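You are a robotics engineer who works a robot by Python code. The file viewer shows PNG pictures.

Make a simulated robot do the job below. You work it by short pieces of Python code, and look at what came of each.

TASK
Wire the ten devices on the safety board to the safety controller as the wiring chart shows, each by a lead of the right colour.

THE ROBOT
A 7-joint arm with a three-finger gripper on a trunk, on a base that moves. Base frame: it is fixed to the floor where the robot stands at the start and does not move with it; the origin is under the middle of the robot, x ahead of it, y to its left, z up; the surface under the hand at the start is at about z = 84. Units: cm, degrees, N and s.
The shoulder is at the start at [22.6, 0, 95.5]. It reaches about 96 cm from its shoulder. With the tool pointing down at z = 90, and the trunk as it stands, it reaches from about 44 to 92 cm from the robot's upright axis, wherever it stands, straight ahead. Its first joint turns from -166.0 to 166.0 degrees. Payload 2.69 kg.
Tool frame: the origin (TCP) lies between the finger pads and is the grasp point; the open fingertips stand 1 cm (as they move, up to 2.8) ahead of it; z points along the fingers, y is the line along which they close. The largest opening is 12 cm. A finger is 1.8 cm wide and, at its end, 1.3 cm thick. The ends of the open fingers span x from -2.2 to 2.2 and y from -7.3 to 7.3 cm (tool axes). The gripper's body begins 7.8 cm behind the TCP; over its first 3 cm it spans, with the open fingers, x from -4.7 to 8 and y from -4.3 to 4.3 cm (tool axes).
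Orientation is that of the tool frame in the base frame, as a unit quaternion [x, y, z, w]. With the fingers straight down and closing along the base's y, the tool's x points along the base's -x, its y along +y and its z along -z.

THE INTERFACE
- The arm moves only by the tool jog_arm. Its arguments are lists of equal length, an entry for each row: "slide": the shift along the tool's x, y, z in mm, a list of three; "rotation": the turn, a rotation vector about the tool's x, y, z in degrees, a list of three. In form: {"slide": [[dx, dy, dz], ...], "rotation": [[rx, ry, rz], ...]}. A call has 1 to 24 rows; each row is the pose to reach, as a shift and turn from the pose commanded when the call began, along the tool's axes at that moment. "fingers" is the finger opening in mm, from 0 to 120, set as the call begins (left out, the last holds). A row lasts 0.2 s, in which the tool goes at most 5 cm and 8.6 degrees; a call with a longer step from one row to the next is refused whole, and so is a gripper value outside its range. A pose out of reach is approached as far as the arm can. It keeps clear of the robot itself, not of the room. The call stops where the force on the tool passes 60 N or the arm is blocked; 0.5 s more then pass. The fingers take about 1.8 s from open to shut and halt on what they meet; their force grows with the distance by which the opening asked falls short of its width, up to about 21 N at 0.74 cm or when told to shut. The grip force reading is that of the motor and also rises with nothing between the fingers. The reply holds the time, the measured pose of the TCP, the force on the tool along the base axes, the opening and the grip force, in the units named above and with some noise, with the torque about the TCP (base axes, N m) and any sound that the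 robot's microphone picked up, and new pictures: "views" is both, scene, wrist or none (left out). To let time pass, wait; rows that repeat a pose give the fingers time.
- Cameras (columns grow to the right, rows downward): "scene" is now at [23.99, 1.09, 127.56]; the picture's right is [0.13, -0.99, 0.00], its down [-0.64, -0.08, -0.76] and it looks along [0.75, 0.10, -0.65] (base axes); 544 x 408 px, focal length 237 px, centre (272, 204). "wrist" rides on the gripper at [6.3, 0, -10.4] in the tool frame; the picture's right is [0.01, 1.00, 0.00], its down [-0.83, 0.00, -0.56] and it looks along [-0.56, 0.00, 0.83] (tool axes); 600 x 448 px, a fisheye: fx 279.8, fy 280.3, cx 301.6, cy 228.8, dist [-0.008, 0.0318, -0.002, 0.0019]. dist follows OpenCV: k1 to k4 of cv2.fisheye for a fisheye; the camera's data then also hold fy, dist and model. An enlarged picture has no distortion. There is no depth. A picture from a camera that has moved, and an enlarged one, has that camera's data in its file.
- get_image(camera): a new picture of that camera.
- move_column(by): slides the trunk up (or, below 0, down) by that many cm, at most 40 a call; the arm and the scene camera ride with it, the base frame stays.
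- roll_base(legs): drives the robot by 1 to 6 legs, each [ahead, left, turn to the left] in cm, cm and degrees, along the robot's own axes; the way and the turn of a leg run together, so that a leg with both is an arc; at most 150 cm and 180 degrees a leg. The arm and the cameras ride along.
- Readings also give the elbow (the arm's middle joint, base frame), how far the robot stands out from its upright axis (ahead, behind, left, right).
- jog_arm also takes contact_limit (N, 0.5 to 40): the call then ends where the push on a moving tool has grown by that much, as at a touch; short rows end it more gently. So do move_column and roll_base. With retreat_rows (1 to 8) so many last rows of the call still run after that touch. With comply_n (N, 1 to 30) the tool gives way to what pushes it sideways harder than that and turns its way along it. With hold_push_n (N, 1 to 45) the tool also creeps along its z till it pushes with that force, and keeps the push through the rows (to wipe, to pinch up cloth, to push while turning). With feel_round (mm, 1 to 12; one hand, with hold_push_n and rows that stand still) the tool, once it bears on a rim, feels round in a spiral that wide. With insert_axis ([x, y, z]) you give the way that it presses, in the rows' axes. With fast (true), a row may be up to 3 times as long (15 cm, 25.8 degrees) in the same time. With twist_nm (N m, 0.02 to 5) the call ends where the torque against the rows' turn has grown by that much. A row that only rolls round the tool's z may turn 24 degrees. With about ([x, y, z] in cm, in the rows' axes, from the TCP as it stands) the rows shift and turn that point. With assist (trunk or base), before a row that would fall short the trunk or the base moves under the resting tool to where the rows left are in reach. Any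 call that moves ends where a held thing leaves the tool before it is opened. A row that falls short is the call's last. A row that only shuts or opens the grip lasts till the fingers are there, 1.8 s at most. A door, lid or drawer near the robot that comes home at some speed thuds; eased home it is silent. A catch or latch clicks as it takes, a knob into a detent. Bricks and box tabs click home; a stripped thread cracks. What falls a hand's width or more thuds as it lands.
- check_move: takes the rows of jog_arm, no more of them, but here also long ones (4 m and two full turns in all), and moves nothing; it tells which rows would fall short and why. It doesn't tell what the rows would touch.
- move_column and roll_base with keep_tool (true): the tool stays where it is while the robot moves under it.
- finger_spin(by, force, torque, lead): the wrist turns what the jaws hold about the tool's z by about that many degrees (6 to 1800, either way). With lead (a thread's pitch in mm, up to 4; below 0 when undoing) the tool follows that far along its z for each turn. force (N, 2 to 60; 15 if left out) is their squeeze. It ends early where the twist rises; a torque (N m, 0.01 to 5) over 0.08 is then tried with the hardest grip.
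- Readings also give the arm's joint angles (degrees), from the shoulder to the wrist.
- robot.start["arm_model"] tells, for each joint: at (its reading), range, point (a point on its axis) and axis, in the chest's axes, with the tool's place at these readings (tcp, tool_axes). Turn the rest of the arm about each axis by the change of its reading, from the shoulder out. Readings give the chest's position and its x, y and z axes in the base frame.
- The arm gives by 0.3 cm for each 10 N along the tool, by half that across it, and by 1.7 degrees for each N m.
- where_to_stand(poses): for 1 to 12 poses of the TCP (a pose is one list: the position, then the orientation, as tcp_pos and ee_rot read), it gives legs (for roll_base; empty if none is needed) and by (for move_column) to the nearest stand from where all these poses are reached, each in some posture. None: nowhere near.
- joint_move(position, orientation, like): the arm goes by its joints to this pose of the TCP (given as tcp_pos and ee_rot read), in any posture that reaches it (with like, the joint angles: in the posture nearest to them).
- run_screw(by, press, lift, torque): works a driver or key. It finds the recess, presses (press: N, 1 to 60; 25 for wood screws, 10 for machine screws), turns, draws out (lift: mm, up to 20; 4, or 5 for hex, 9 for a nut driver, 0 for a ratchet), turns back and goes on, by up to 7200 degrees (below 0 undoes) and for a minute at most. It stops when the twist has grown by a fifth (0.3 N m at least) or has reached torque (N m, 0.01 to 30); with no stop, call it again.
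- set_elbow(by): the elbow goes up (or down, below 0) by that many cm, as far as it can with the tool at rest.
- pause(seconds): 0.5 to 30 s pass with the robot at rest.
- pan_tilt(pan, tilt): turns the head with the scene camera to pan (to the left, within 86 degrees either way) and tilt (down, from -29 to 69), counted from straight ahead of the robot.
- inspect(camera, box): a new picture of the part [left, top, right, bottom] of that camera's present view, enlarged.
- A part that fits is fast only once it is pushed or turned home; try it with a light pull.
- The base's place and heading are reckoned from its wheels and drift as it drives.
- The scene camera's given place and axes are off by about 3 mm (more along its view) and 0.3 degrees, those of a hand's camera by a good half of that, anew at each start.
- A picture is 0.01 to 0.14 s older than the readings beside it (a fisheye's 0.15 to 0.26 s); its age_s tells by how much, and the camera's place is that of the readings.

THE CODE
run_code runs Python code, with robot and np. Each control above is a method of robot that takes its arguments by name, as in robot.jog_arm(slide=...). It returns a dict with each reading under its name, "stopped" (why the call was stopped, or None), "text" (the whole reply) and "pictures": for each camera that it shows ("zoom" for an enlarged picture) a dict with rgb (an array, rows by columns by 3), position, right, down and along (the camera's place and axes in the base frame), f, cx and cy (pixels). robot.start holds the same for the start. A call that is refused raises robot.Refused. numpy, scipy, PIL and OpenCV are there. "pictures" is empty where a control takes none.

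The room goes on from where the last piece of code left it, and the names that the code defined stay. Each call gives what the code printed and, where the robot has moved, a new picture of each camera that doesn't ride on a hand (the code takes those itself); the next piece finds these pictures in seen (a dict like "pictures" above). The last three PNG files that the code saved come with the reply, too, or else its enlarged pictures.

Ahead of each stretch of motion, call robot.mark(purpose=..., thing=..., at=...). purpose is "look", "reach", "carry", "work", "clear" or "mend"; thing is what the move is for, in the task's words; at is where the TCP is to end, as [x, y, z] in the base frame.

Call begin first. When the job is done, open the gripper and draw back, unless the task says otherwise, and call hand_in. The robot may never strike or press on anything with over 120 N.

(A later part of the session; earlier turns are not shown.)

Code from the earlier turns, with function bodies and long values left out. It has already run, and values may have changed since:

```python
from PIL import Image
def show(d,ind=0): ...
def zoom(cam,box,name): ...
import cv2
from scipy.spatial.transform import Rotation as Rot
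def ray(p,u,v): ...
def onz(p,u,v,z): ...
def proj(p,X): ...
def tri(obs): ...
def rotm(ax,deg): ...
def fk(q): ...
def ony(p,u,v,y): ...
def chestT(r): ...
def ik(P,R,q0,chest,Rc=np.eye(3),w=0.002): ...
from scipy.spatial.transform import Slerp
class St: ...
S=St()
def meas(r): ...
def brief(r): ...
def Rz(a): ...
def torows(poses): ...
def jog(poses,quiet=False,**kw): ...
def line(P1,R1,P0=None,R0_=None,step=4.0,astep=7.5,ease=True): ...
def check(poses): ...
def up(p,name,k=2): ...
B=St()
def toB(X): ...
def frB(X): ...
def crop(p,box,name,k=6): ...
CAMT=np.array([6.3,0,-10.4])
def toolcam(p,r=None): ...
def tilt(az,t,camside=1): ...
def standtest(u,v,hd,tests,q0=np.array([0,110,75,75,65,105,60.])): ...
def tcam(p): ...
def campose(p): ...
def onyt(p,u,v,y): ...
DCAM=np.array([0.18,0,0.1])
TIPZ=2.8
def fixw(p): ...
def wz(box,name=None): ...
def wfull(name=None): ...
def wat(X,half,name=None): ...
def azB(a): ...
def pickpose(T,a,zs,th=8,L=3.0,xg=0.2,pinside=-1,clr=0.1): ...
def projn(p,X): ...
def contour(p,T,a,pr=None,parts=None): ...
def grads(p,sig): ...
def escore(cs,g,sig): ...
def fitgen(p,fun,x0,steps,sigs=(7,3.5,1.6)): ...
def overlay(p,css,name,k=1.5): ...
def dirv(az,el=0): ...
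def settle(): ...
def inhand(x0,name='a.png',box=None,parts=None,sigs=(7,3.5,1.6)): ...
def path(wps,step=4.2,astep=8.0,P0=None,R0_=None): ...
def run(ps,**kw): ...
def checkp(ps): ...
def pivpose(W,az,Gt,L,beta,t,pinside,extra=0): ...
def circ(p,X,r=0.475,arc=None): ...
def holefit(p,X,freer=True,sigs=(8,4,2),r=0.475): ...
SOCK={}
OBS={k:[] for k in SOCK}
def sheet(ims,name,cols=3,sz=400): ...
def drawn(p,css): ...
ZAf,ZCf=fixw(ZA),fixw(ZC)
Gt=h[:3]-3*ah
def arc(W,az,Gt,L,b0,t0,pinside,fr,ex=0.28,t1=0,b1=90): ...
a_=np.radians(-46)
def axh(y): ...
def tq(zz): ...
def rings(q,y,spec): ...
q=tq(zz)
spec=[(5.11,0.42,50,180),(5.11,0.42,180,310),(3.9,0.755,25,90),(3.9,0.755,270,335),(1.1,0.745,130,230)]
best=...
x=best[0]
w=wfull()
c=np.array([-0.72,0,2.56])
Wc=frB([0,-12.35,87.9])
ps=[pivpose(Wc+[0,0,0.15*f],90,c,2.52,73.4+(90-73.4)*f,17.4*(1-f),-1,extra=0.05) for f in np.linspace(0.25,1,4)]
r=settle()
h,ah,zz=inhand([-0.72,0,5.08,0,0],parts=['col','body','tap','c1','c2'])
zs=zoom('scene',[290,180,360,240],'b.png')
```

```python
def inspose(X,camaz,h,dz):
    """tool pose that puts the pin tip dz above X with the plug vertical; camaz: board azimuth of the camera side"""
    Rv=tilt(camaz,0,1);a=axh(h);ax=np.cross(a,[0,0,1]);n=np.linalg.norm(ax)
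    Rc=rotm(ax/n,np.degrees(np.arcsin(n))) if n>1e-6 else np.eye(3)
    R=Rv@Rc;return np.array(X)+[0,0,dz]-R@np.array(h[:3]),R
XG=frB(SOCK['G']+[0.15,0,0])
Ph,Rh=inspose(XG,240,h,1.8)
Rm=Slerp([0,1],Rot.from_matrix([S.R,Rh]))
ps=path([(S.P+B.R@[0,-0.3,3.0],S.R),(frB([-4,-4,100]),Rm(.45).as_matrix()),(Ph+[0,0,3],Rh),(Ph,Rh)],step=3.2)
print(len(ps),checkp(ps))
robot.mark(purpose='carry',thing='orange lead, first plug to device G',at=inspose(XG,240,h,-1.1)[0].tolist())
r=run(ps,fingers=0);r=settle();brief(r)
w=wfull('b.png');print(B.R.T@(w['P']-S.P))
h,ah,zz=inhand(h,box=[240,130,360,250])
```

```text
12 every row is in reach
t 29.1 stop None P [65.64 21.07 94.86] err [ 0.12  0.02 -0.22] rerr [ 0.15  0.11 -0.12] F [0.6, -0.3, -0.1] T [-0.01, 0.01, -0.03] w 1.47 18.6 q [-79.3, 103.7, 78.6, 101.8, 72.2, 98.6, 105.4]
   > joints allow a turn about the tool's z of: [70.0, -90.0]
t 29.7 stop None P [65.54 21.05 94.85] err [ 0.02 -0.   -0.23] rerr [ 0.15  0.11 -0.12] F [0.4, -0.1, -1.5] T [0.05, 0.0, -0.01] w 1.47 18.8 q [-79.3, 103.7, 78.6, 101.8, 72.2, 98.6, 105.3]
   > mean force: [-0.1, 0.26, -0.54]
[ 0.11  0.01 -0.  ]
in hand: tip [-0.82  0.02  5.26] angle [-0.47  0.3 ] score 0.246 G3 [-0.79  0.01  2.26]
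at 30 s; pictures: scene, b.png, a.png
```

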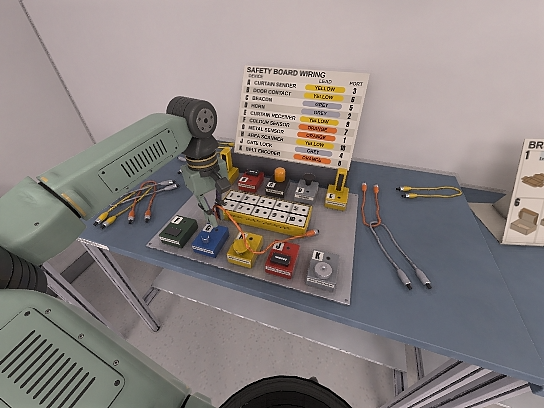

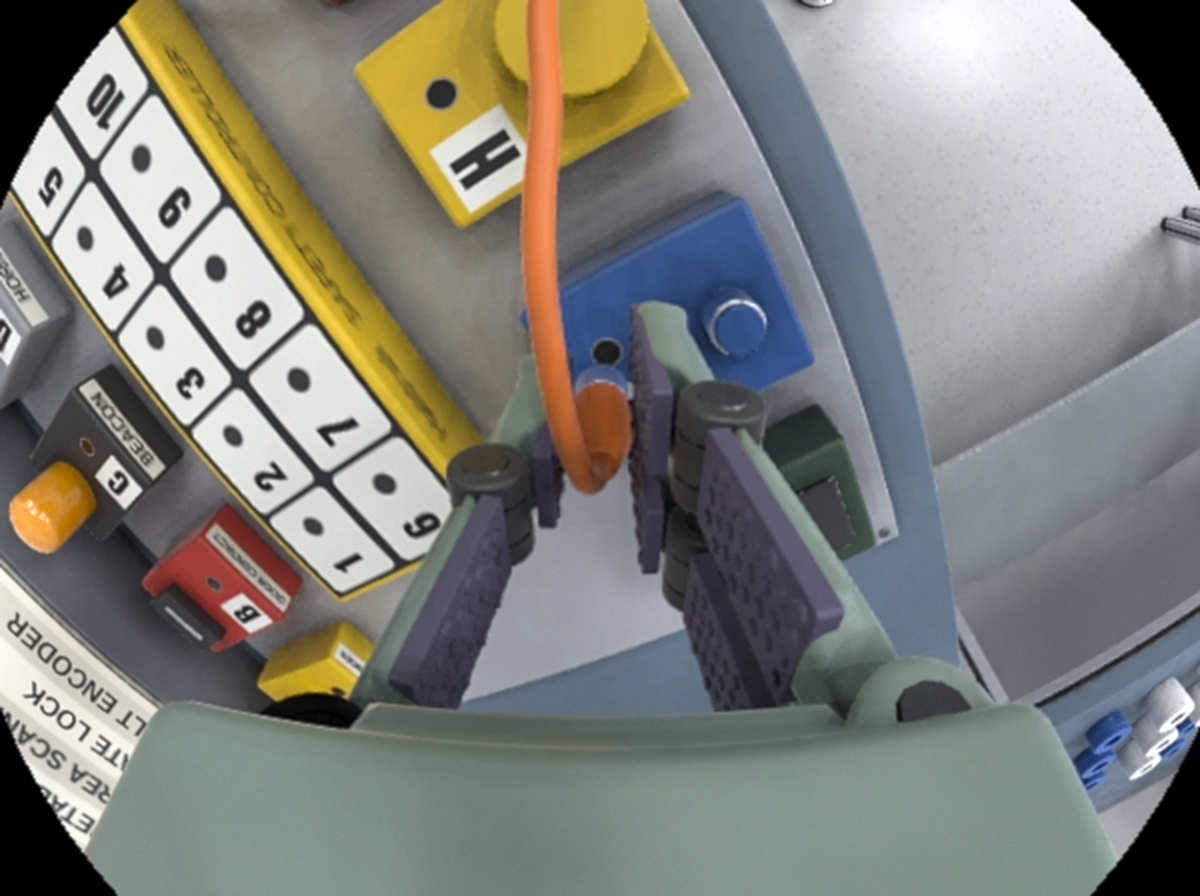

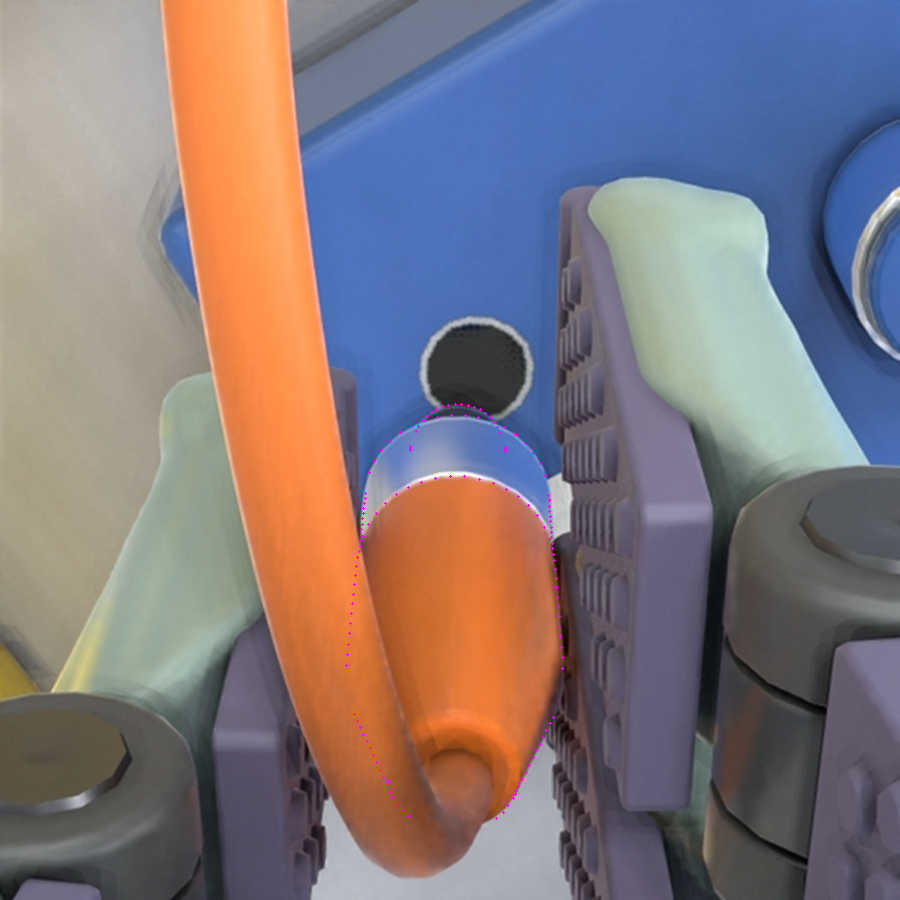

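```python
def inhand2(zz,x0,skip=(),name='a.png',sigs=(6,3,1.6),prior=0.0):
    q=tq(zz)
    def cs(y):
        c=contour(q,y[:3],axh(y))
        for k in ('pinL','pinR','endL','endR'): c.pop(k,None)
        rg=rings(q,y,[(5.11,0.41,-100,100)]);c['ring']=rg[0]
        return {k:v for k,v in c.items() if k not in skip}
    x,sc=fitgen(q,cs,x0,[.12,.06,.2,3,1],sigs=sigs)
    if name: overlay(q,[cs(x)],name)
    print('in hand: tip',x[:3],'angle',x[3:],'score',round(sc,3));return x
h=inhand2(zz,[-0.79,0.02,5.1,-2,0],skip=('bodyL','tapL','bodyR_'))
XG,rr,sc=holefit(zz,onz(zz,477/1.5,370/1.5,88.1),sigs=(4,3,2));print(toB(XG),rr,sc)
ims=[]
for k,uv in {'H':(441,93),'6':(384,483),'7':(298,379),'8':(216,268),'9':(142,158),'1':(312,526),'2':(233,436),'3':(155,339),'4':(86,238)}.items():
    c=np.array(uv)/2;c2=np.clip(c,35,400);zq=wz([c2[0]-35,c2[1]-35,c2[0]+35,c2[1]+35])
    X,rr,sc=holefit(zq,onz(w,*c,SOCK[k][2]));ims.append(drawn(zq,[circ(zq,X,rr)]))
    OBS[k].append((zq,*projn(zq,X[None])[0]));print(k,toB(X),round(rr,3),round(sc,2))
for k,uv in {'H':(558,151),'6':(564,362),'7':(482,348),'1':(493,417),'2':(413,407)}.items():
    X,e=tri(OBS[k]+[(ZAf,*uv)]);print(k,toB(X),e)
zs=zoom('scene',[200,185,350,297],'b.png')
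```

```text
in hand: tip [-0.77  0.02  5.19] angle [-0.11  0.05] score 0.247
[-11.83  10.58  88.1 ] 0.4604755099392396 0.45299140604134525
H [-11.85   0.59  88.15] 0.461 0.47
6 [-2.05 10.52 88.85] 0.46 0.42
7 [-2.06  5.36 88.85] 0.459 0.43
8 [-2.06  0.21 88.85] 0.461 0.44
9 [-2.06 -4.95 88.85] 0.464 0.46
1 [ 2.5  10.51 88.85] 0.462 0.44
2 [ 2.5   5.36 88.85] 0.461 0.45
3 [ 2.51  0.21 88.85] 0.462 0.46
4 [ 2.5  -4.95 88.85] 0.467 0.51
H [-11.89   0.58  88.09] [0.05, 0.05]
6 [-2.01 10.54 88.76] [0.03, 0.03]
7 [-2.08  5.36 88.82] [0.04, 0.04]
1 [ 2.47 10.51 88.75] [0.09, 0.09]
2 [ 2.58  5.36 88.71] [0.05, 0.05]
at 30 s; pictures: a.png, b.png
```

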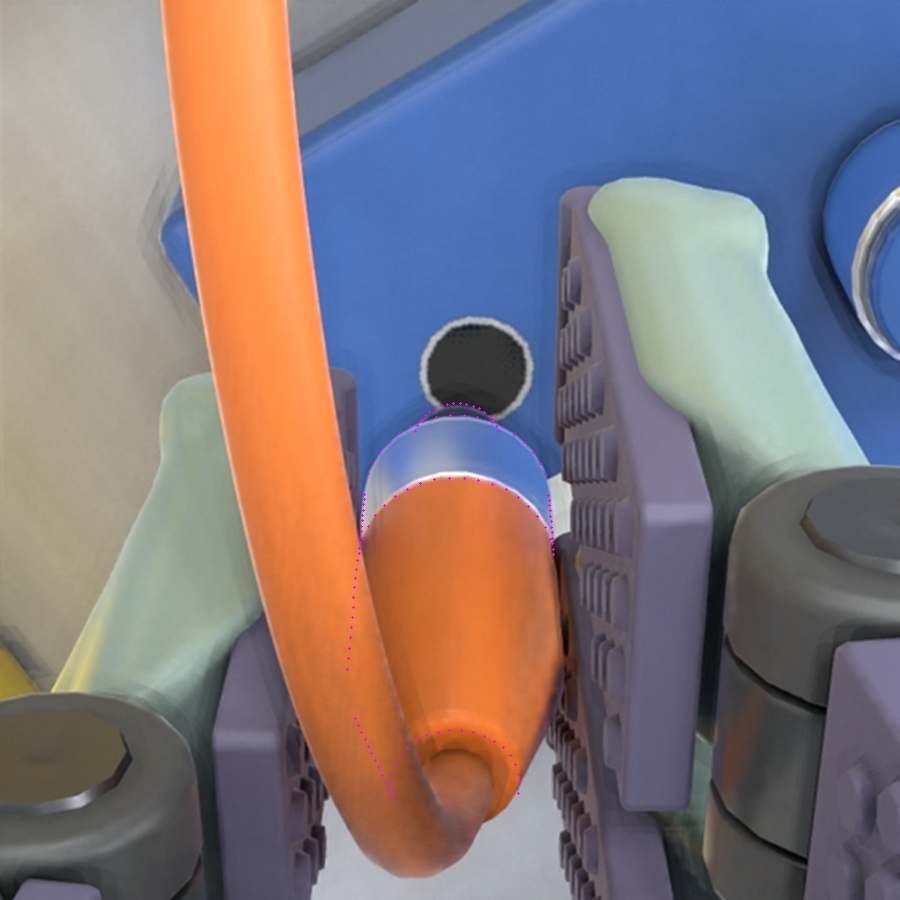

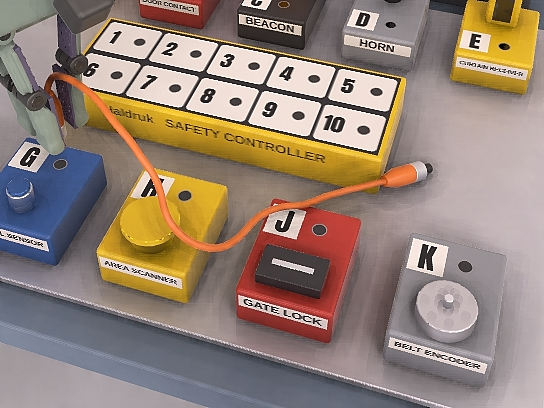

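```python
h=np.array([-0.79,0.02,5.15,-1.5,0.1])
tipw=zz['P']+zz['R']@h[:3];d=XG-tipw;print('hole minus tip',d,'tool frame',S.R.T@d)
P0=S.P+d   # commanded pose with the tip at the mouth
robot.mark(purpose='work',thing='orange lead: plug into device G',at=(P0-[0,0,1.1]).tolist())
ps=[(P0+[0,0,z_],S.R) for z_ in (1.0,0.5,0.2,-0.1,-0.4,-0.7,-1.0,-1.3)]
r=jog(ps,contact_limit=8);r=settle();brief(r)
w=wfull();S.R=ps[0][1];print('tip below mouth',XG-(w['P']+w['R']@h[:3]))
zz=wz([240,130,360,250],'a.png')
```

```text
hole minus tip [-0.12  0.13 -1.8 ] tool frame [-0.09  0.18  1.8 ]
t 32.0 stop stopped in row 8: the force on the tool changed by as much as was asked; the commanded pose now lies on the row's line, as far along as the tool got P [65.43 21.11 92.38] err [0. 0. 0.] rerr [0. 0. 0.] F [-0.1, 0.2, -1.6] T [0.02, 0.0, -0.03] w 1.47 18.4 q [-80.1, 101.8, 80.5, 103.9, 74.6, 96.4, 104.9]
   > joints allow a turn about the tool's z of: [70.0, -120.0]
   > stopped in row 8: the force on the tool changed by as much as was asked; the commanded pose now lies on the row's line, as far along as the tool got
t 32.5 stop None P [65.44 21.1  92.39] err [ 0.01 -0.01  0.01] rerr [-0.09  0.21  0.41] F [2.3, -0.1, -3.3] T [0.03, -0.13, -0.03] w 1.47 18.6 q [-80.0, 101.9, 80.6, 103.7, 74.4, 96.6, 104.6]
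   > mean force: [1.74, 0.15, -2.24]
tip below mouth [-0.02 -0.11  0.73]
at 32 s; pictures: scene, a.png
```

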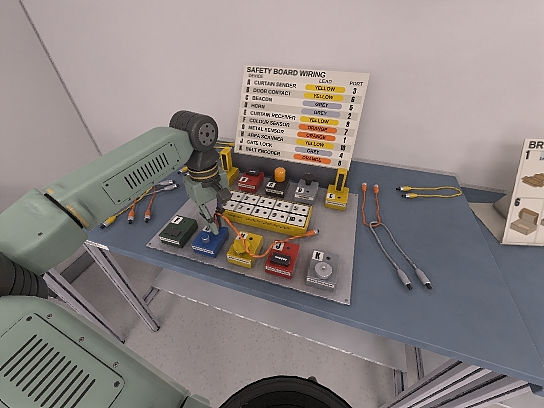

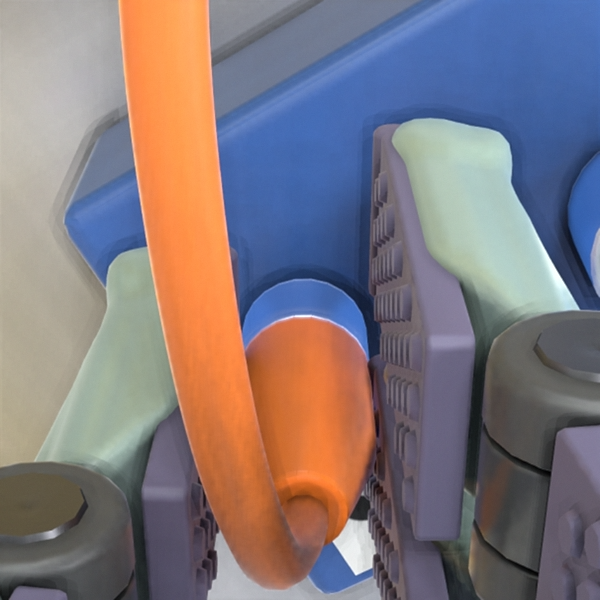

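```python
S.P=w['P'].copy()
ps=[(S.P+[0,0,-z_],S.R) for z_ in (0.25,0.5,0.75,1.0,1.2)]
r=jog(ps,contact_limit=25);r=settle();brief(r)
w=wfull();print('tip below mouth',XG-(w['P']+w['R']@h[:3]))
zz=wz([240,130,360,250],'a.png')
zs=zoom('scene',[185,195,250,255],'b.png')
```

```text
t 33.8 stop None P [65.53 21.1  91.89] err [ 0.01 -0.16  0.55] rerr [ 0.4  -0.15  0.24] F [1.8, -1.3, 13.0] T [-0.01, -0.08, -0.02] w 1.47 18.3 q [-79.9, 101.4, 81.1, 103.9, 75.0, 96.1, 104.5]
   > joints allow a turn about the tool's z of: [70.0, -130.0]
   > heard: snap
t 34.3 stop None P [65.52 21.1  91.89] err [ 0.   -0.16  0.55] rerr [ 0.3  -0.2   0.24] F [0.9, -1.5, 13.5] T [0.03, -0.1, -0.02] w 1.47 18.4 q [-79.9, 101.4, 81.1, 103.9, 75.0, 96.1, 104.5]
   > mean force: [0.57, -1.42, 12.73]
tip below mouth [-0.    0.04  1.3 ]
at 34 s; pictures: scene, a.png, b.png
```

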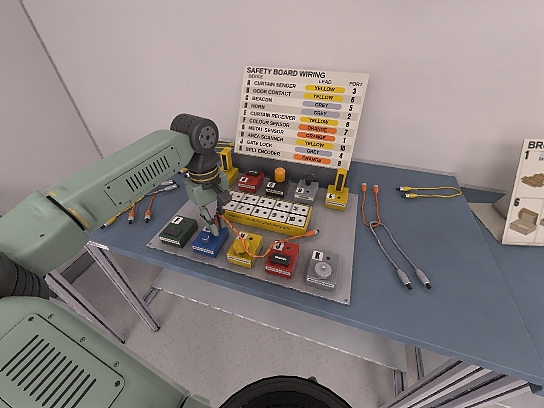

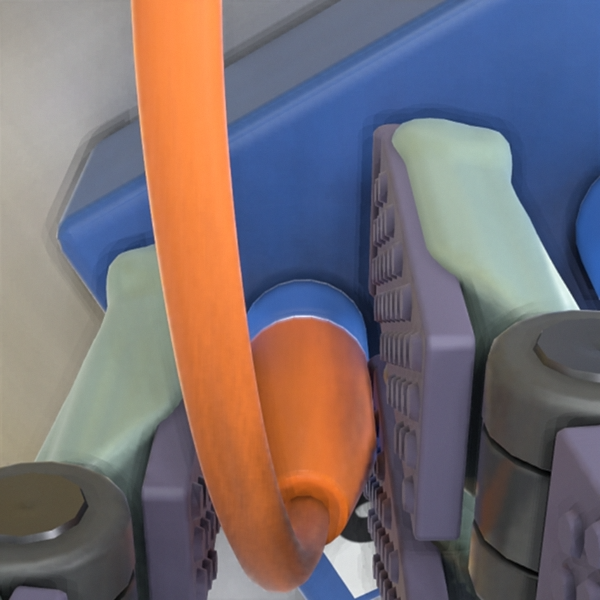

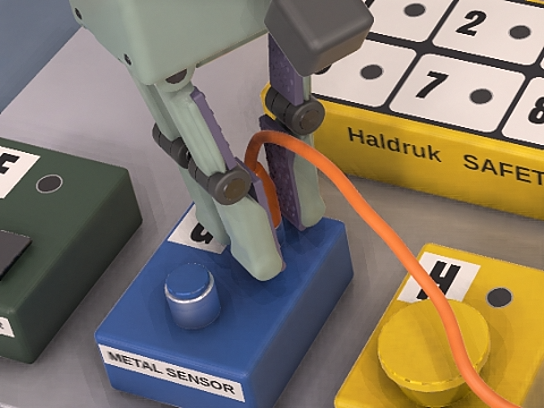

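```python
r=jog([(S.P+[0,0,0.4],S.R),(S.P+[0,0,0.68],S.R),(S.P+[0,0,0.68],S.R)])
zs=zoom('scene',[275,208,335,253],'a.png')
```

```text
t 34.9 stop None P [65.54 21.12 91.89] err [ 0.02 -0.14 -0.13] rerr [ 0.09 -0.04  0.09] F [0.3, -2.9, -1.2] T [-0.07, -0.01, 0.04] w 1.47 18.5 q [-80.0, 101.4, 81.0, 103.7, 74.7, 96.3, 104.7]
   > joints allow a turn about the tool's z of: [70.0, -130.0]
at 35 s; pictures: scene, a.png
```

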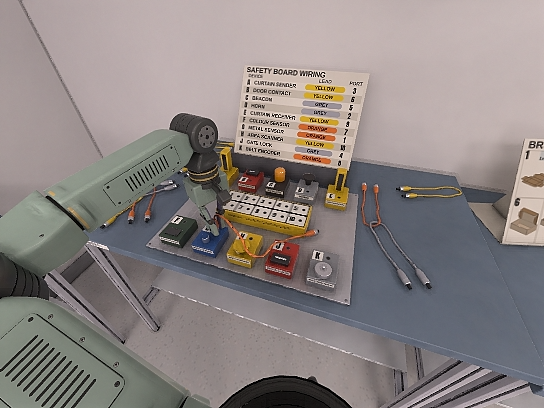

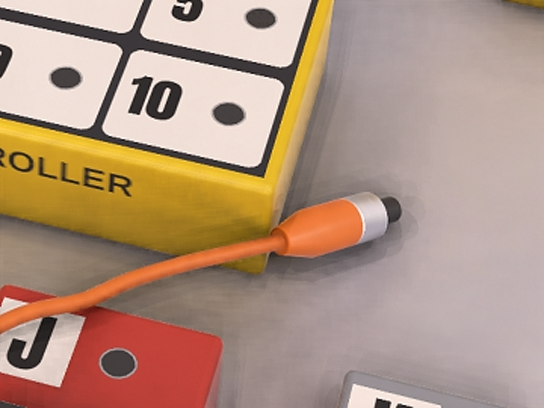

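```python
ZB_=84.5
def lying(y,zs_):
    a=dirv(y[2],-abs(y[3]));b=np.radians(abs(y[3]))
    hgt=max(0.75*np.cos(b)-1.1*np.sin(b),0.4*np.cos(b))
    return np.array([y[0],y[1],zs_+hgt]),a
def fitlying(p,tip,boot,zs_,name=None,sigs=(5,3,1.6),els=(0,15)):
    best=None
    for el in els:
        T0=onz(p,*tip,zs_+0.75*np.cos(np.radians(el))-1.1*np.sin(np.radians(el)));B0=onz(p,*boot,T0[2]+5.1*np.sin(np.radians(el)));d=T0-B0
        x,sc=fitgen(p,lambda y:contour(p,*lying(y,zs_)),[T0[0],T0[1],np.degrees(np.arctan2(d[1],d[0])),el+1],[.15,.15,4,5],sigs=sigs)
        if best is None or sc>best[1]: best=(x,sc)
    x,sc=best;T,a=lying(x,zs_)
    print('tip',toB(T),'boot',toB(T-5.1*a),'az',round(azB(a),1),'el',round(abs(x[3]),1),'score',round(sc,3))
    if name: overlay(p,[contour(p,T,a)],name)
    return T,a
T,a=fitlying(zs,(396,208),(276,241),ZB_,'a.png',els=(0,10,20))
print('corner',toB(onz(zs,271,186,88.75)),toB(onz(zs,266,271,84.5)),'port10',toB(onz(zs,228,114,88.78)),'J',toB(onz(zs,118,364,88.05)))
```

```text
tip [ -0.6  -15.63  84.9 ] boot [ -4.43 -12.6   86.37] az -38.3 el 16.7 score 0.335
corner [ -4.52 -12.15  88.75] [ -4.05 -12.28  84.5 ] port10 [ -1.97 -10.26  88.78] J [-11.82  -9.42  88.05]
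at 35 s; pictures: a.png
```

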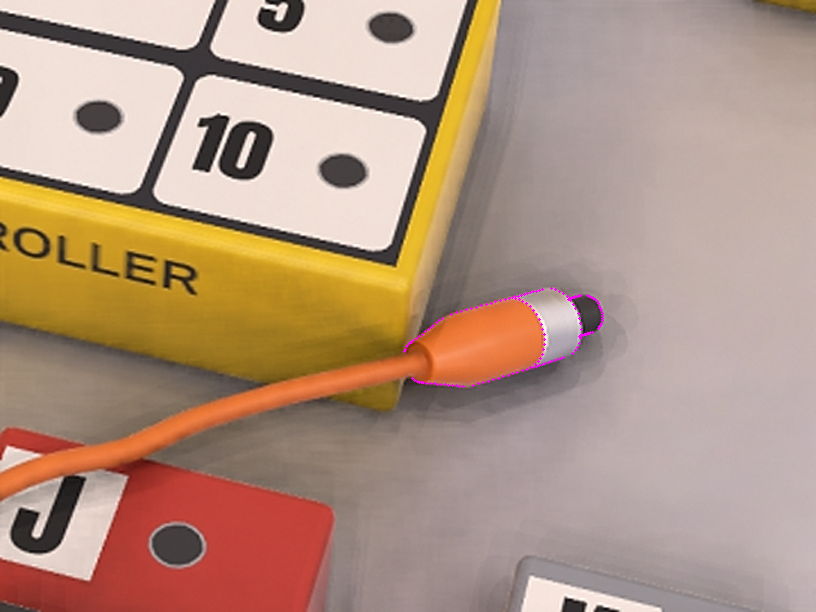

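```python
for i,k in enumerate('ABCDE'): SOCK[k]=np.array([12.4,20.45-10*i,88.0])
for i,k in enumerate('FGHJK'): SOCK[k]=np.array([-11.8,20.55-10*i,88.0])
for i in range(5):
    SOCK[str(i+1)]=np.array([2.5,10.47-5.17*i,88.75]);SOCK[str(i+6)]=np.array([-2.05,10.47-5.17*i,88.75])
BOX={'ctl':(-4.55,5.0,-12.3,14.6)}
for k in 'ABCDE': BOX[k]=(10.5,18.9,SOCK[k][1]-2.5,SOCK[k][1]+4.05)
for k in 'FGHJK': BOX[k]=(-18.3,-9.9,SOCK[k][1]-2.5,SOCK[k][1]+4.05)
DONE=['G']
def plan(c,half,plugs=(),tools=(),name='a.png',cables=()):
    N=800;k=N/(2*half);im=np.full((N,N,3),245,np.uint8)
    def px(q): return (int(N/2-(q[1]-c[1])*k),int(N/2-(q[0]-c[0])*k))
    def poly(pts,col,th=2): cv2.polylines(im,[np.array([px(q) for q in pts])],True,col,th)
    poly([(-20,-25.7),(21,-25.7),(21,28.2),(-20,28.2)],(150,150,150))
    for n,(u0,u1,v0,v1) in BOX.items(): poly([(u0,v0),(u1,v0),(u1,v1),(u0,v1)],(0,0,0))
    for n,s in SOCK.items():
        cv2.circle(im,px(s),int((0.75 if n in DONE else 0.45)*k),(0,0,0),-1 if n in DONE else 1);cv2.putText(im,n,px(s+[0,1.8,0]),0,0.6,(0,0,0),1)
    for T,a in plugs:
        T=toB(T);a=B.R.T@a;e=np.cross(a,[0,0,1]);e/=np.linalg.norm(e)
        pr=[(0,.4),(1.1,.4),(1.1,.75),(3.9,.75),(5.1,.42)];poly([T-s*a+r*e for s,r in pr]+[T-s*a-r*e for s,r in pr[::-1]],(255,120,0))
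    for cb in cables: cv2.polylines(im,[np.array([px(q) for q in cb])],False,(255,120,0),max(1,int(.45*k)))
    for i,(P,R,op) in enumerate(tools):
        col=[(0,150,0),(0,0,255),(200,0,200)][i%3]
        for x0,x1,sg in [(-.9,.9,-1),(.4,2.2,1),(-2.2,-.4,1)]:
            poly([toB(P+R@[x,sg*(op/2+y),TIPZ]) for x,y in [(x0,0),(x1,0),(x1,1.3),(x0,1.3)]],col)
        cv2.circle(im,px(toB(P+R@[7,0,-11])),6,col,2)
    Image.fromarray(im).save(name)
Ra=tilt(-75,0,1)
Pa=frB([-2.7,-14.75,84.5+0.6+2.7]);Pb=frB([-4.0,-14.75,84.5+0.6+2.8])
a2=B.R@dirv(-75,-17);T2=frB([-4.5,-12.75,86.37])+5.1*a2
plan((-4,-14),9,[(T,a),(T2,a2)],[(Pa,Ra,5.2),(Pb,Ra,1.5)],cables=[[(-4.43,-12.6),(-9.9,-6.8)]])
```

```text
at 35 s; pictures: a.png
```

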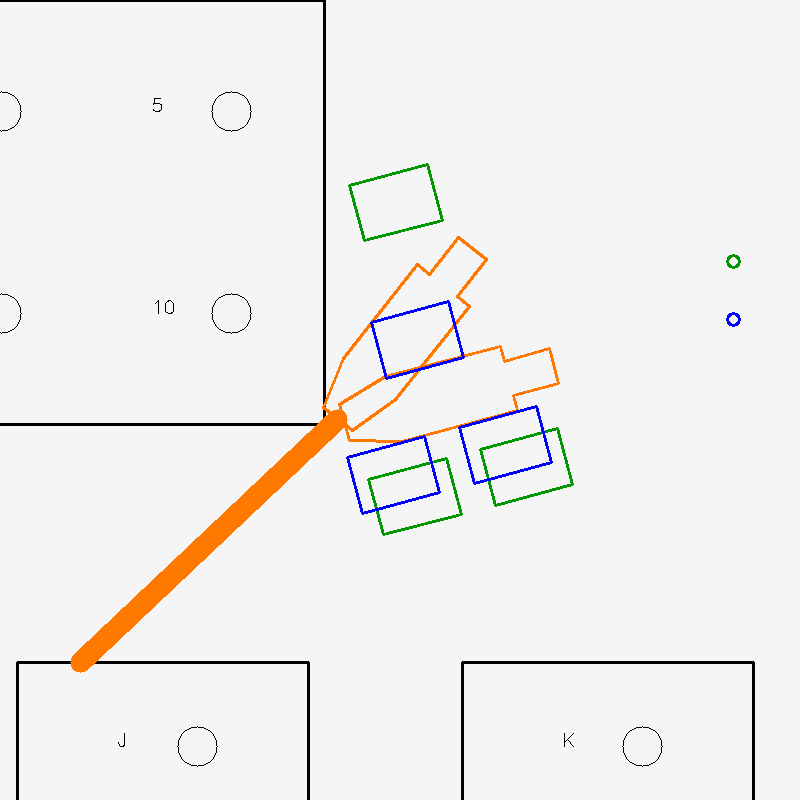

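```python
robot.mark(purpose='clear',thing='orange lead, plug in device G',at=(S.P+[0,0,7.5]).tolist())
r=jog([(S.P,S.R)],fingers=28,quiet=True)
Rm=Slerp([0,1],Rot.from_matrix([S.R,Ra]))
ps=path([(S.P+[0,0,6.5],S.R),(frB([-9,3,100.5]),Rm(.3).as_matrix()),(Pa+B.R@[-0.3,1,8.5],Ra),(Pa+[0,0,5],Ra)])
print(len(ps),checkp(ps))
r=jog(ps[:2],quiet=True)
robot.mark(purpose='reach',thing='orange lead, second plug',at=Pa.tolist())
r=run(ps[2:],fingers=52);r=settle()
w=wfull('b.png');print(B.R.T@(w['P']-S.P))
z=wat(T-2.5*a,55)
t_=projn(z,np.array([T,T-5.1*a]));T,a=fitlying(z,t_[0],t_[1],ZB_,'a.png',sigs=(12,6,3,1.6),els=(10,20))
zs=zoom('scene',[185,185,285,260],'c.png')
```

```text
11 every row is in reach
t 38.7 stop None P [70.16 -5.07 92.69] err [-0.12 -0.15 -0.11] rerr [ 0.16  0.01 -0.1 ] F [0.9, -0.7, -0.1] T [0.05, 0.01, -0.01] w 5.19 0.0 q [-48.7, 108.8, 84.9, 104.6, 70.5, 90.2, 28.7]
   > joints allow a turn about the tool's z of: [140.0, -200.0]
[-0.07 -0.1   0.17]
tip [ -0.88 -15.57  84.88] boot [ -4.71 -12.61  86.48] az -37.6 el 18.3 score 0.338
at 39 s; pictures: scene, b.png, a.png, c.png
```

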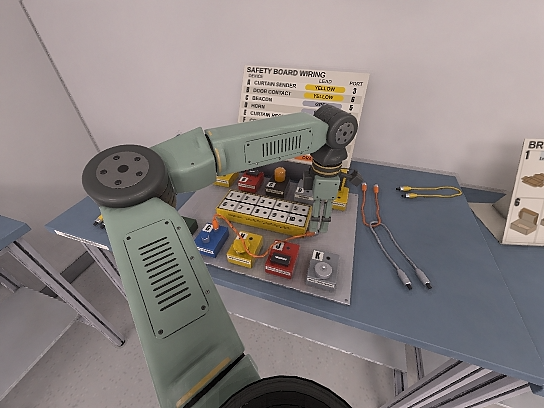

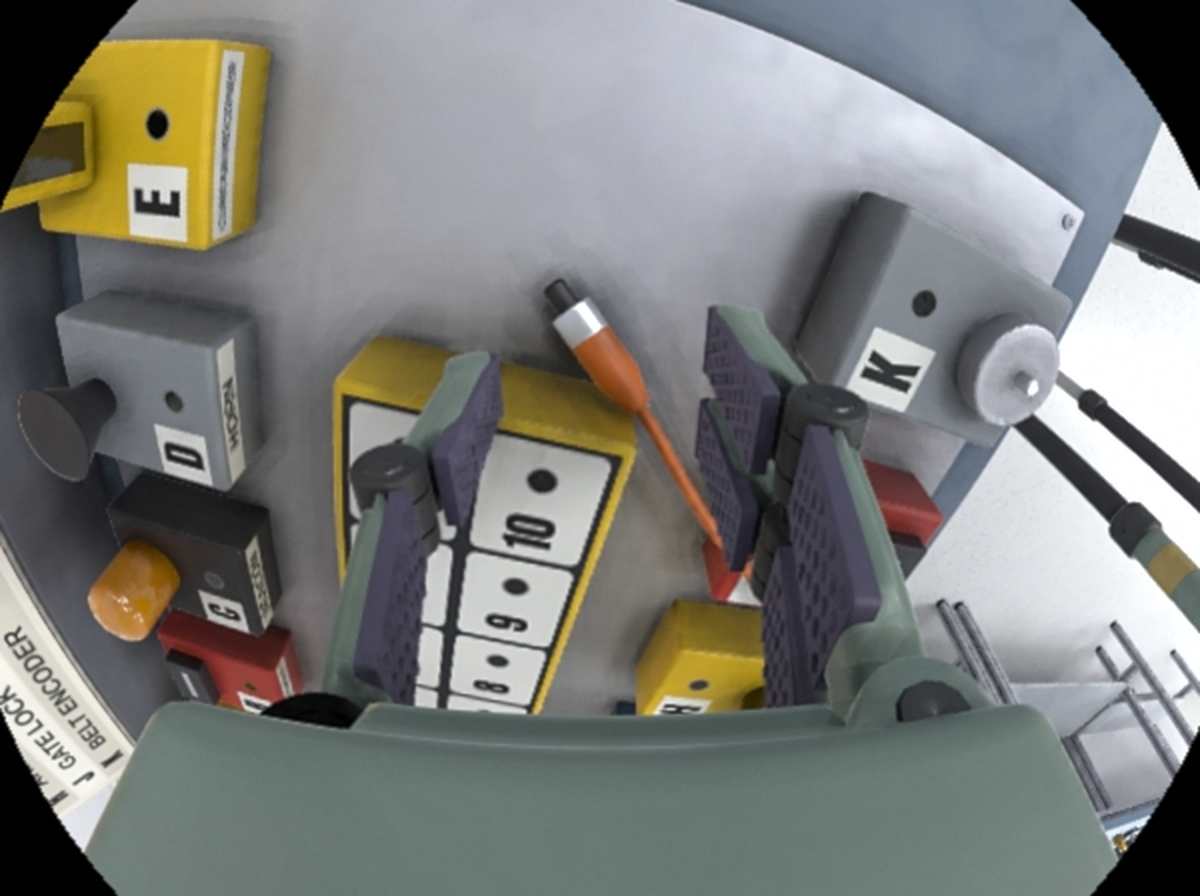

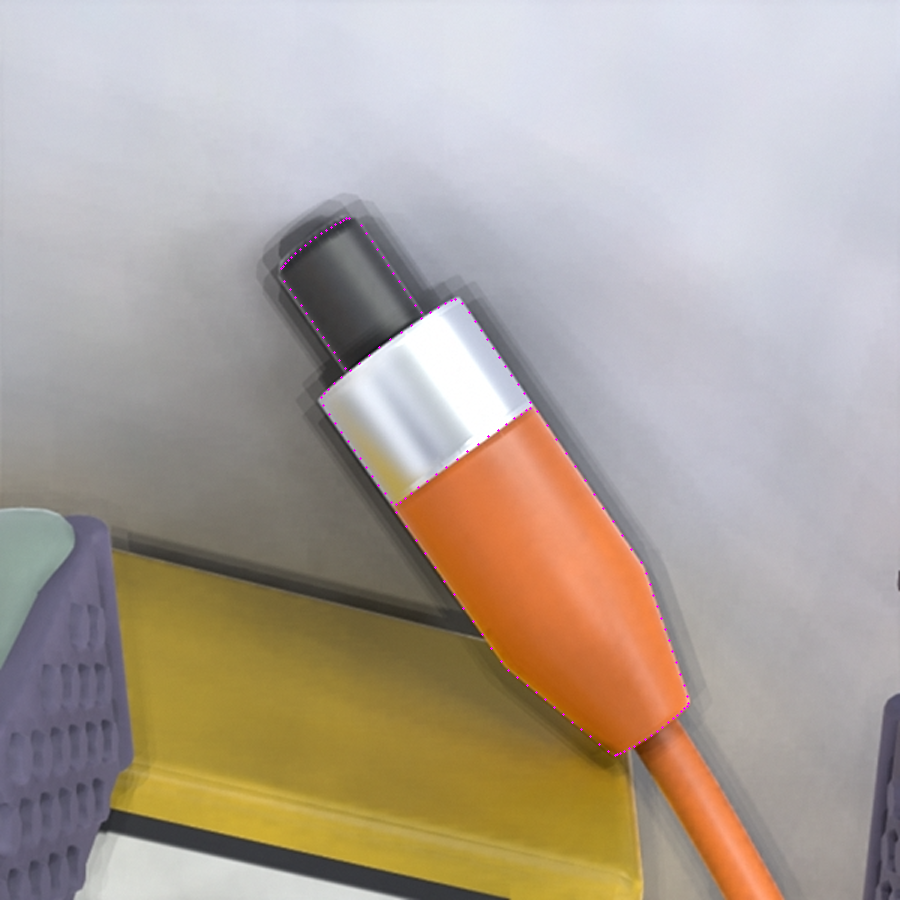

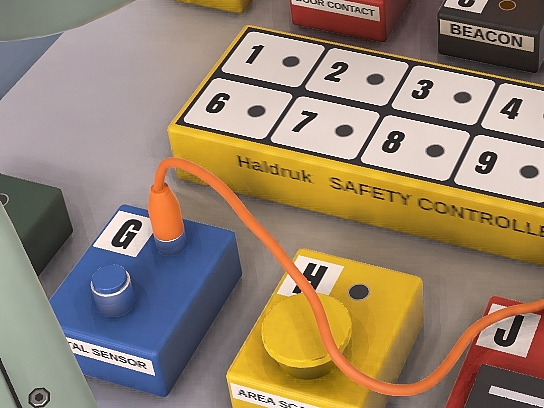

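```python
Pa=frB([-2.85,-14.68,84.5+0.65+2.65]);Pb=frB([-4.2,-14.68,84.5+0.65+2.75])
ps=line(Pa,Ra,step=1.7)+line(Pb,Ra,Pa,Ra,step=0.7)
r=jog(ps,contact_limit=4)
if not r['stopped']:
    r=jog([(S.P,S.R)],fingers=12);settle()
    h,ah,zz=inhand([3.0,0,2.5,72,0],sigs=(12,6,3,1.6))
    w=wfull('b.png')
```

```text
t 42.3 stop None P [68.76 -4.65 87.83] err [-0.06 -0.07 -0.07] rerr [ 0.08 -0.08 -0.1 ] F [-0.6, 0.1, 0.3] T [0.04, -0.01, 0.0] w 5.19 0.1 q [-50.4, 105.8, 88.7, 110.0, 74.7, 85.9, 26.3]
   > joints allow a turn about the tool's z of: [140.0, -200.0]
t 43.4 stop None P [68.44 -4.91 87.93] err [-0.38 -0.33  0.03] rerr [-0.01  0.32  0.07] F [-4.7, -1.7, 1.7] T [0.0, 0.11, 0.13] w 1.53 5.8 q [-50.4, 105.8, 88.7, 110.2, 74.5, 86.0, 26.1]
   > mean force: [-1.72, -0.33, 0.12]
   > joints allow a turn about the tool's z of: [140.0, -200.0]
in hand: tip [2.45 0.34 4.1 ] angle [54.22  5.82] score 0.154 G3 [0.03 0.03 2.36]
at 44 s; pictures: scene, a.png, b.png
```

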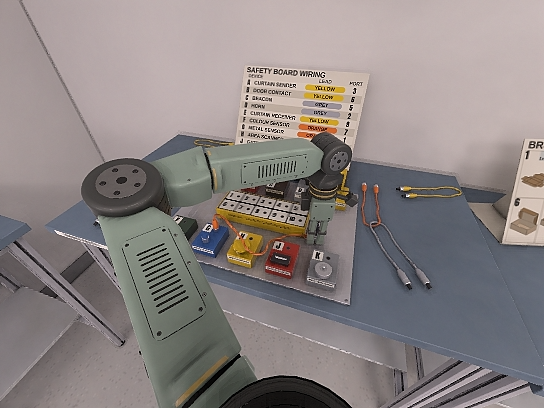

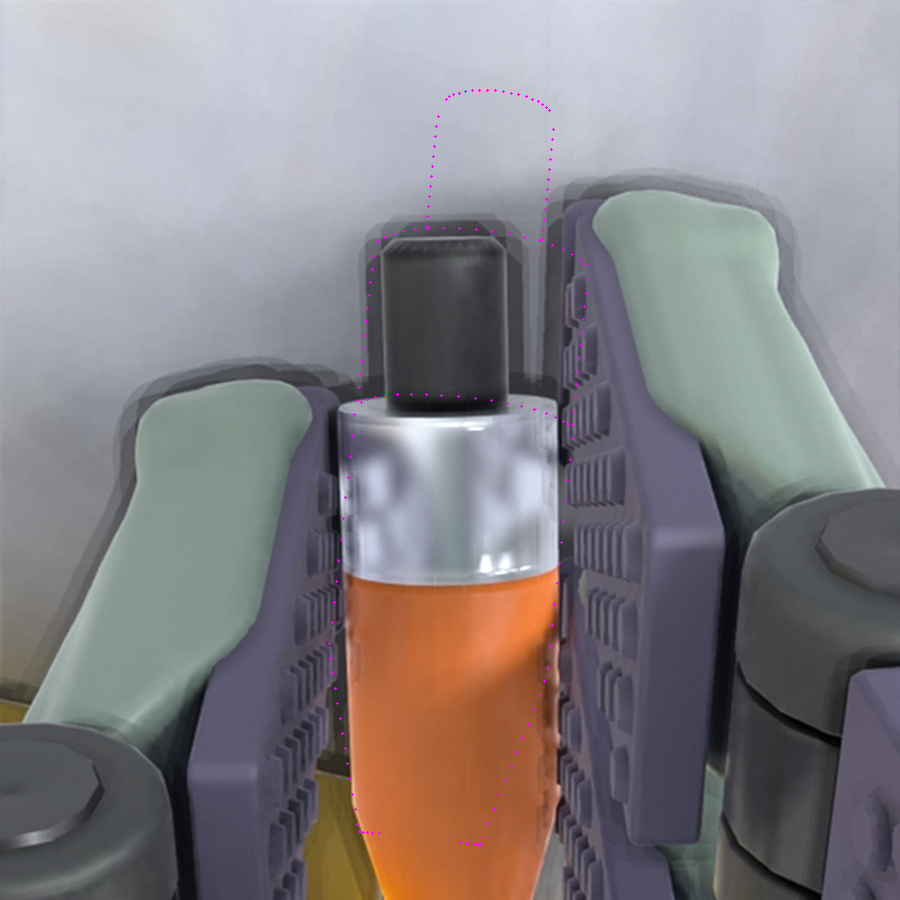

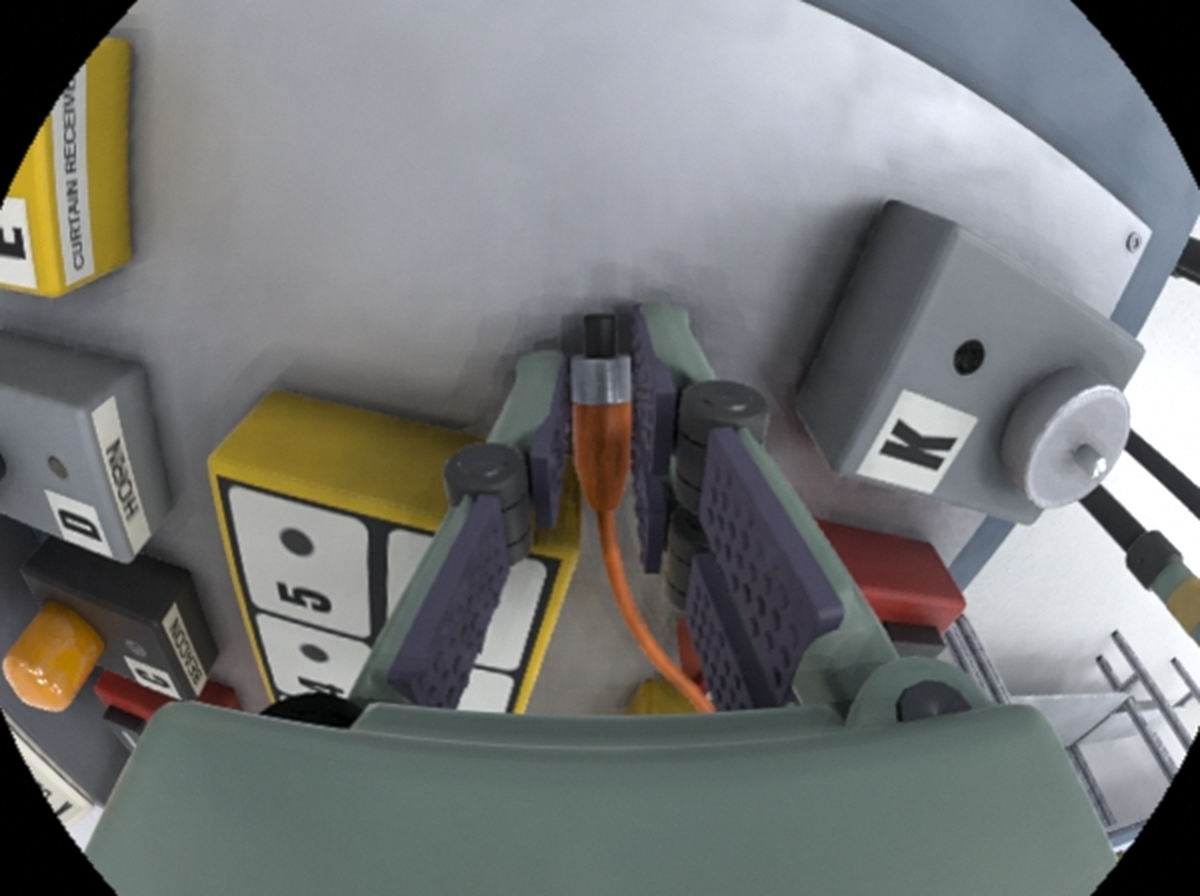

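```python
h,ah,zz=inhand([1.75,0,3.1,72,0],sigs=(8,4,1.6))
print('tip',toB(w['P']+w['R']@h[:3]),'boot',toB(w['P']+w['R']@(h[:3]-5.1*ah)),B.R.T@(w['P']-S.P))
zs=zoom('scene',[200,185,350,297],'b.png')
```

```text
in hand: tip [ 1.96 -0.03  2.92] angle [73.75 -1.4 ] score 0.321 G3 [-0.92  0.05  2.08]
tip [ -3.91 -16.9   85.01] boot [ -5.3  -12.2   86.44] [-0.24 -0.34  0.03]
at 44 s; pictures: a.png, b.png
```

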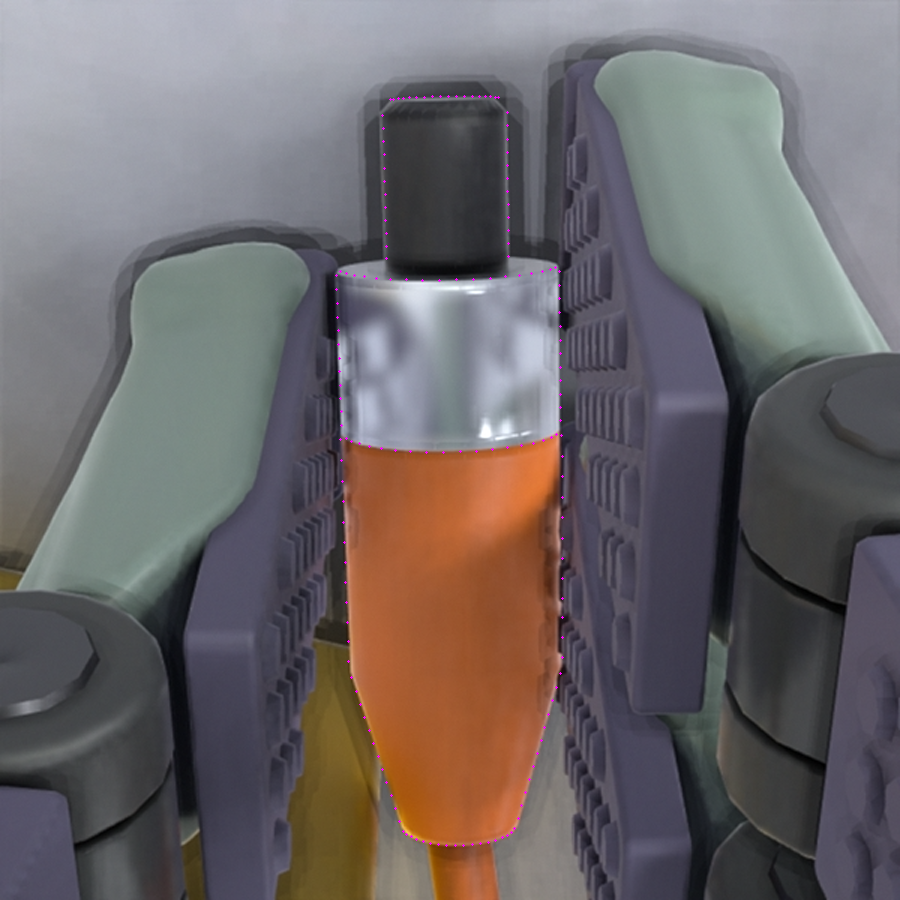

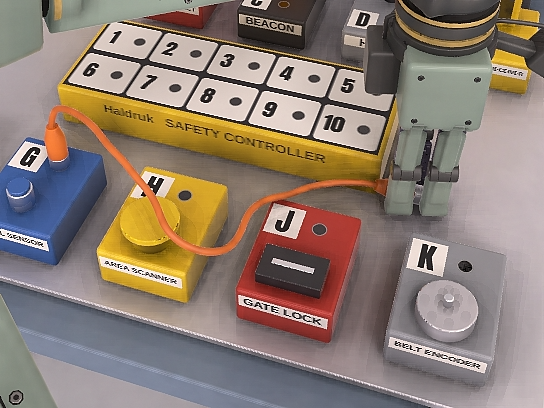

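```python
xa=Ra[:,0]
P1=S.P+B.R@[-0.7,-1.2,0]
P2=P1-1.2*xa+[0,0,0.12]
robot.mark(purpose='mend',thing='orange lead, second plug: grip it further back',at=P2.tolist())
r=jog(line(P1,Ra,step=0.7),quiet=True)
r=jog([(S.P,S.R)],fingers=22,quiet=True)
r=jog(line(P2,Ra,step=0.7),contact_limit=4);settle()
h,ah,zz=inhand([3.1,0,2.95,74,0],sigs=(12,6,3,1.6))
```

```text
t 46.6 stop None P [67.72 -4.44 88.01] err [-0.1  -0.01 -0.01] rerr [0.16 0.17 0.07] F [-0.4, -0.5, 0.6] T [-0.03, -0.01, 0.01] w 2.16 0.0 q [-51.6, 106.0, 88.2, 111.9, 74.4, 85.9, 25.5]
   > joints allow a turn about the tool's z of: [150.0, -200.0]
in hand: tip [3.13 0.34 3.11] angle [78.78  4.02] score 0.122 G3 [0.2  0.13 2.52]
at 47 s; pictures: scene, a.png
```

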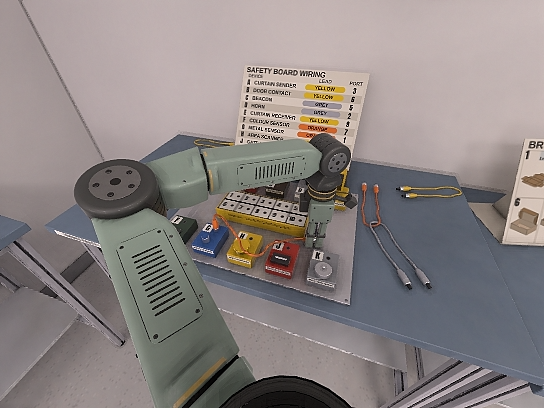

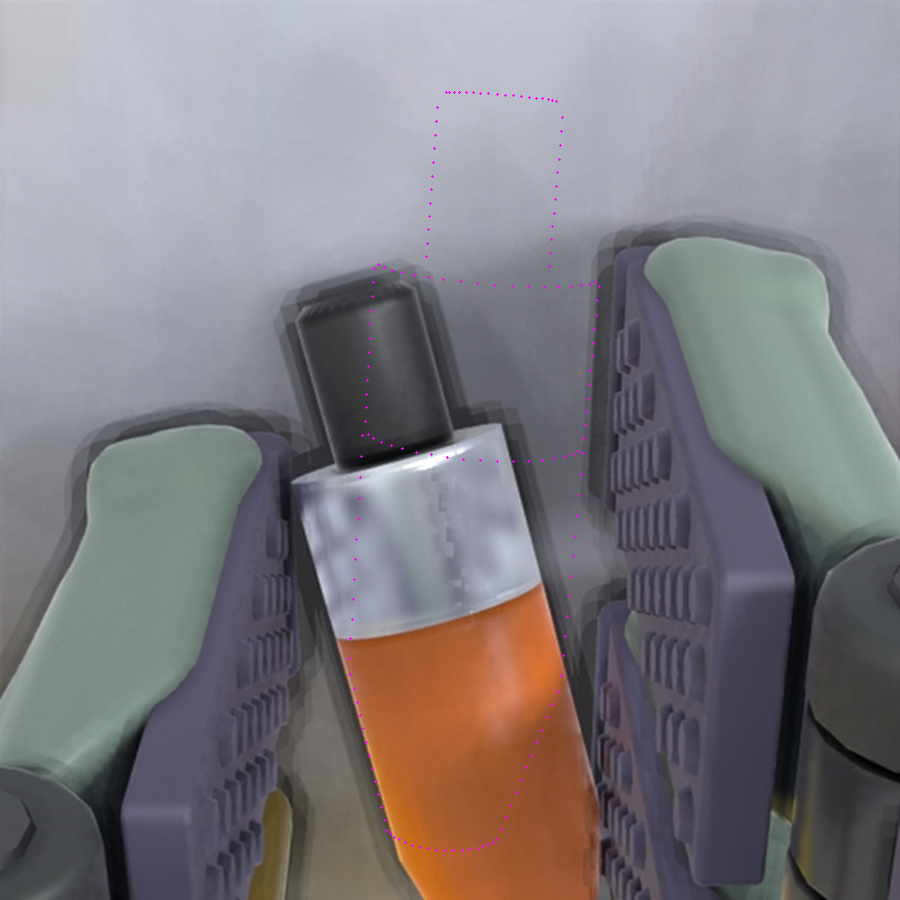

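```python
r=jog([(S.P,S.R)],fingers=12,quiet=True)
Rb=tilt(-90,0,1)
Pd=frB([0.5,20.5,84.5+0.45+2.8])
ps=path([(S.P+B.R@[-0.6,-0.6,4],Ra),(frB([-2,-8,98]),Ra),(frB([1,14,98]),Rb),(Pd+[0,0,5],Rb),(Pd+[0,0,1],Rb)],step=3.6)
print(len(ps),checkp(ps))
robot.mark(purpose='carry',thing='orange lead, second plug',at=Pd.tolist())
r=run(ps);settle()
h,ah,zz=inhand([1.8,0,2.9,76,0],sigs=(12,6,3,1.6))
w=wfull('b.png');print('tip',toB(w['P']+w['R']@h[:3]))
zs=zoom('scene',[160,160,310,272],'c.png')
```

```text
15 every row is in reach
t 51.7 stop None P [79.71 29.12 88.49] err [-0.11 -0.05 -0.26] rerr [-0.23  0.1   0.15] F [0.0, -0.1, 0.2] T [-0.01, -0.03, 0.02] w 1.53 6.4 q [-59.6, 98.5, 88.9, 64.4, 82.6, 94.7, 95.1]
   > joints allow a turn about the tool's z of: [70.0, -270.0]
in hand: tip [ 1.85 -0.01  3.12] angle [73.61 -0.59] score 0.332 G3 [-1.02  0.02  2.28]
tip [ 0.5  18.55 85.54]
at 52 s; pictures: scene, a.png, b.png, c.png
```

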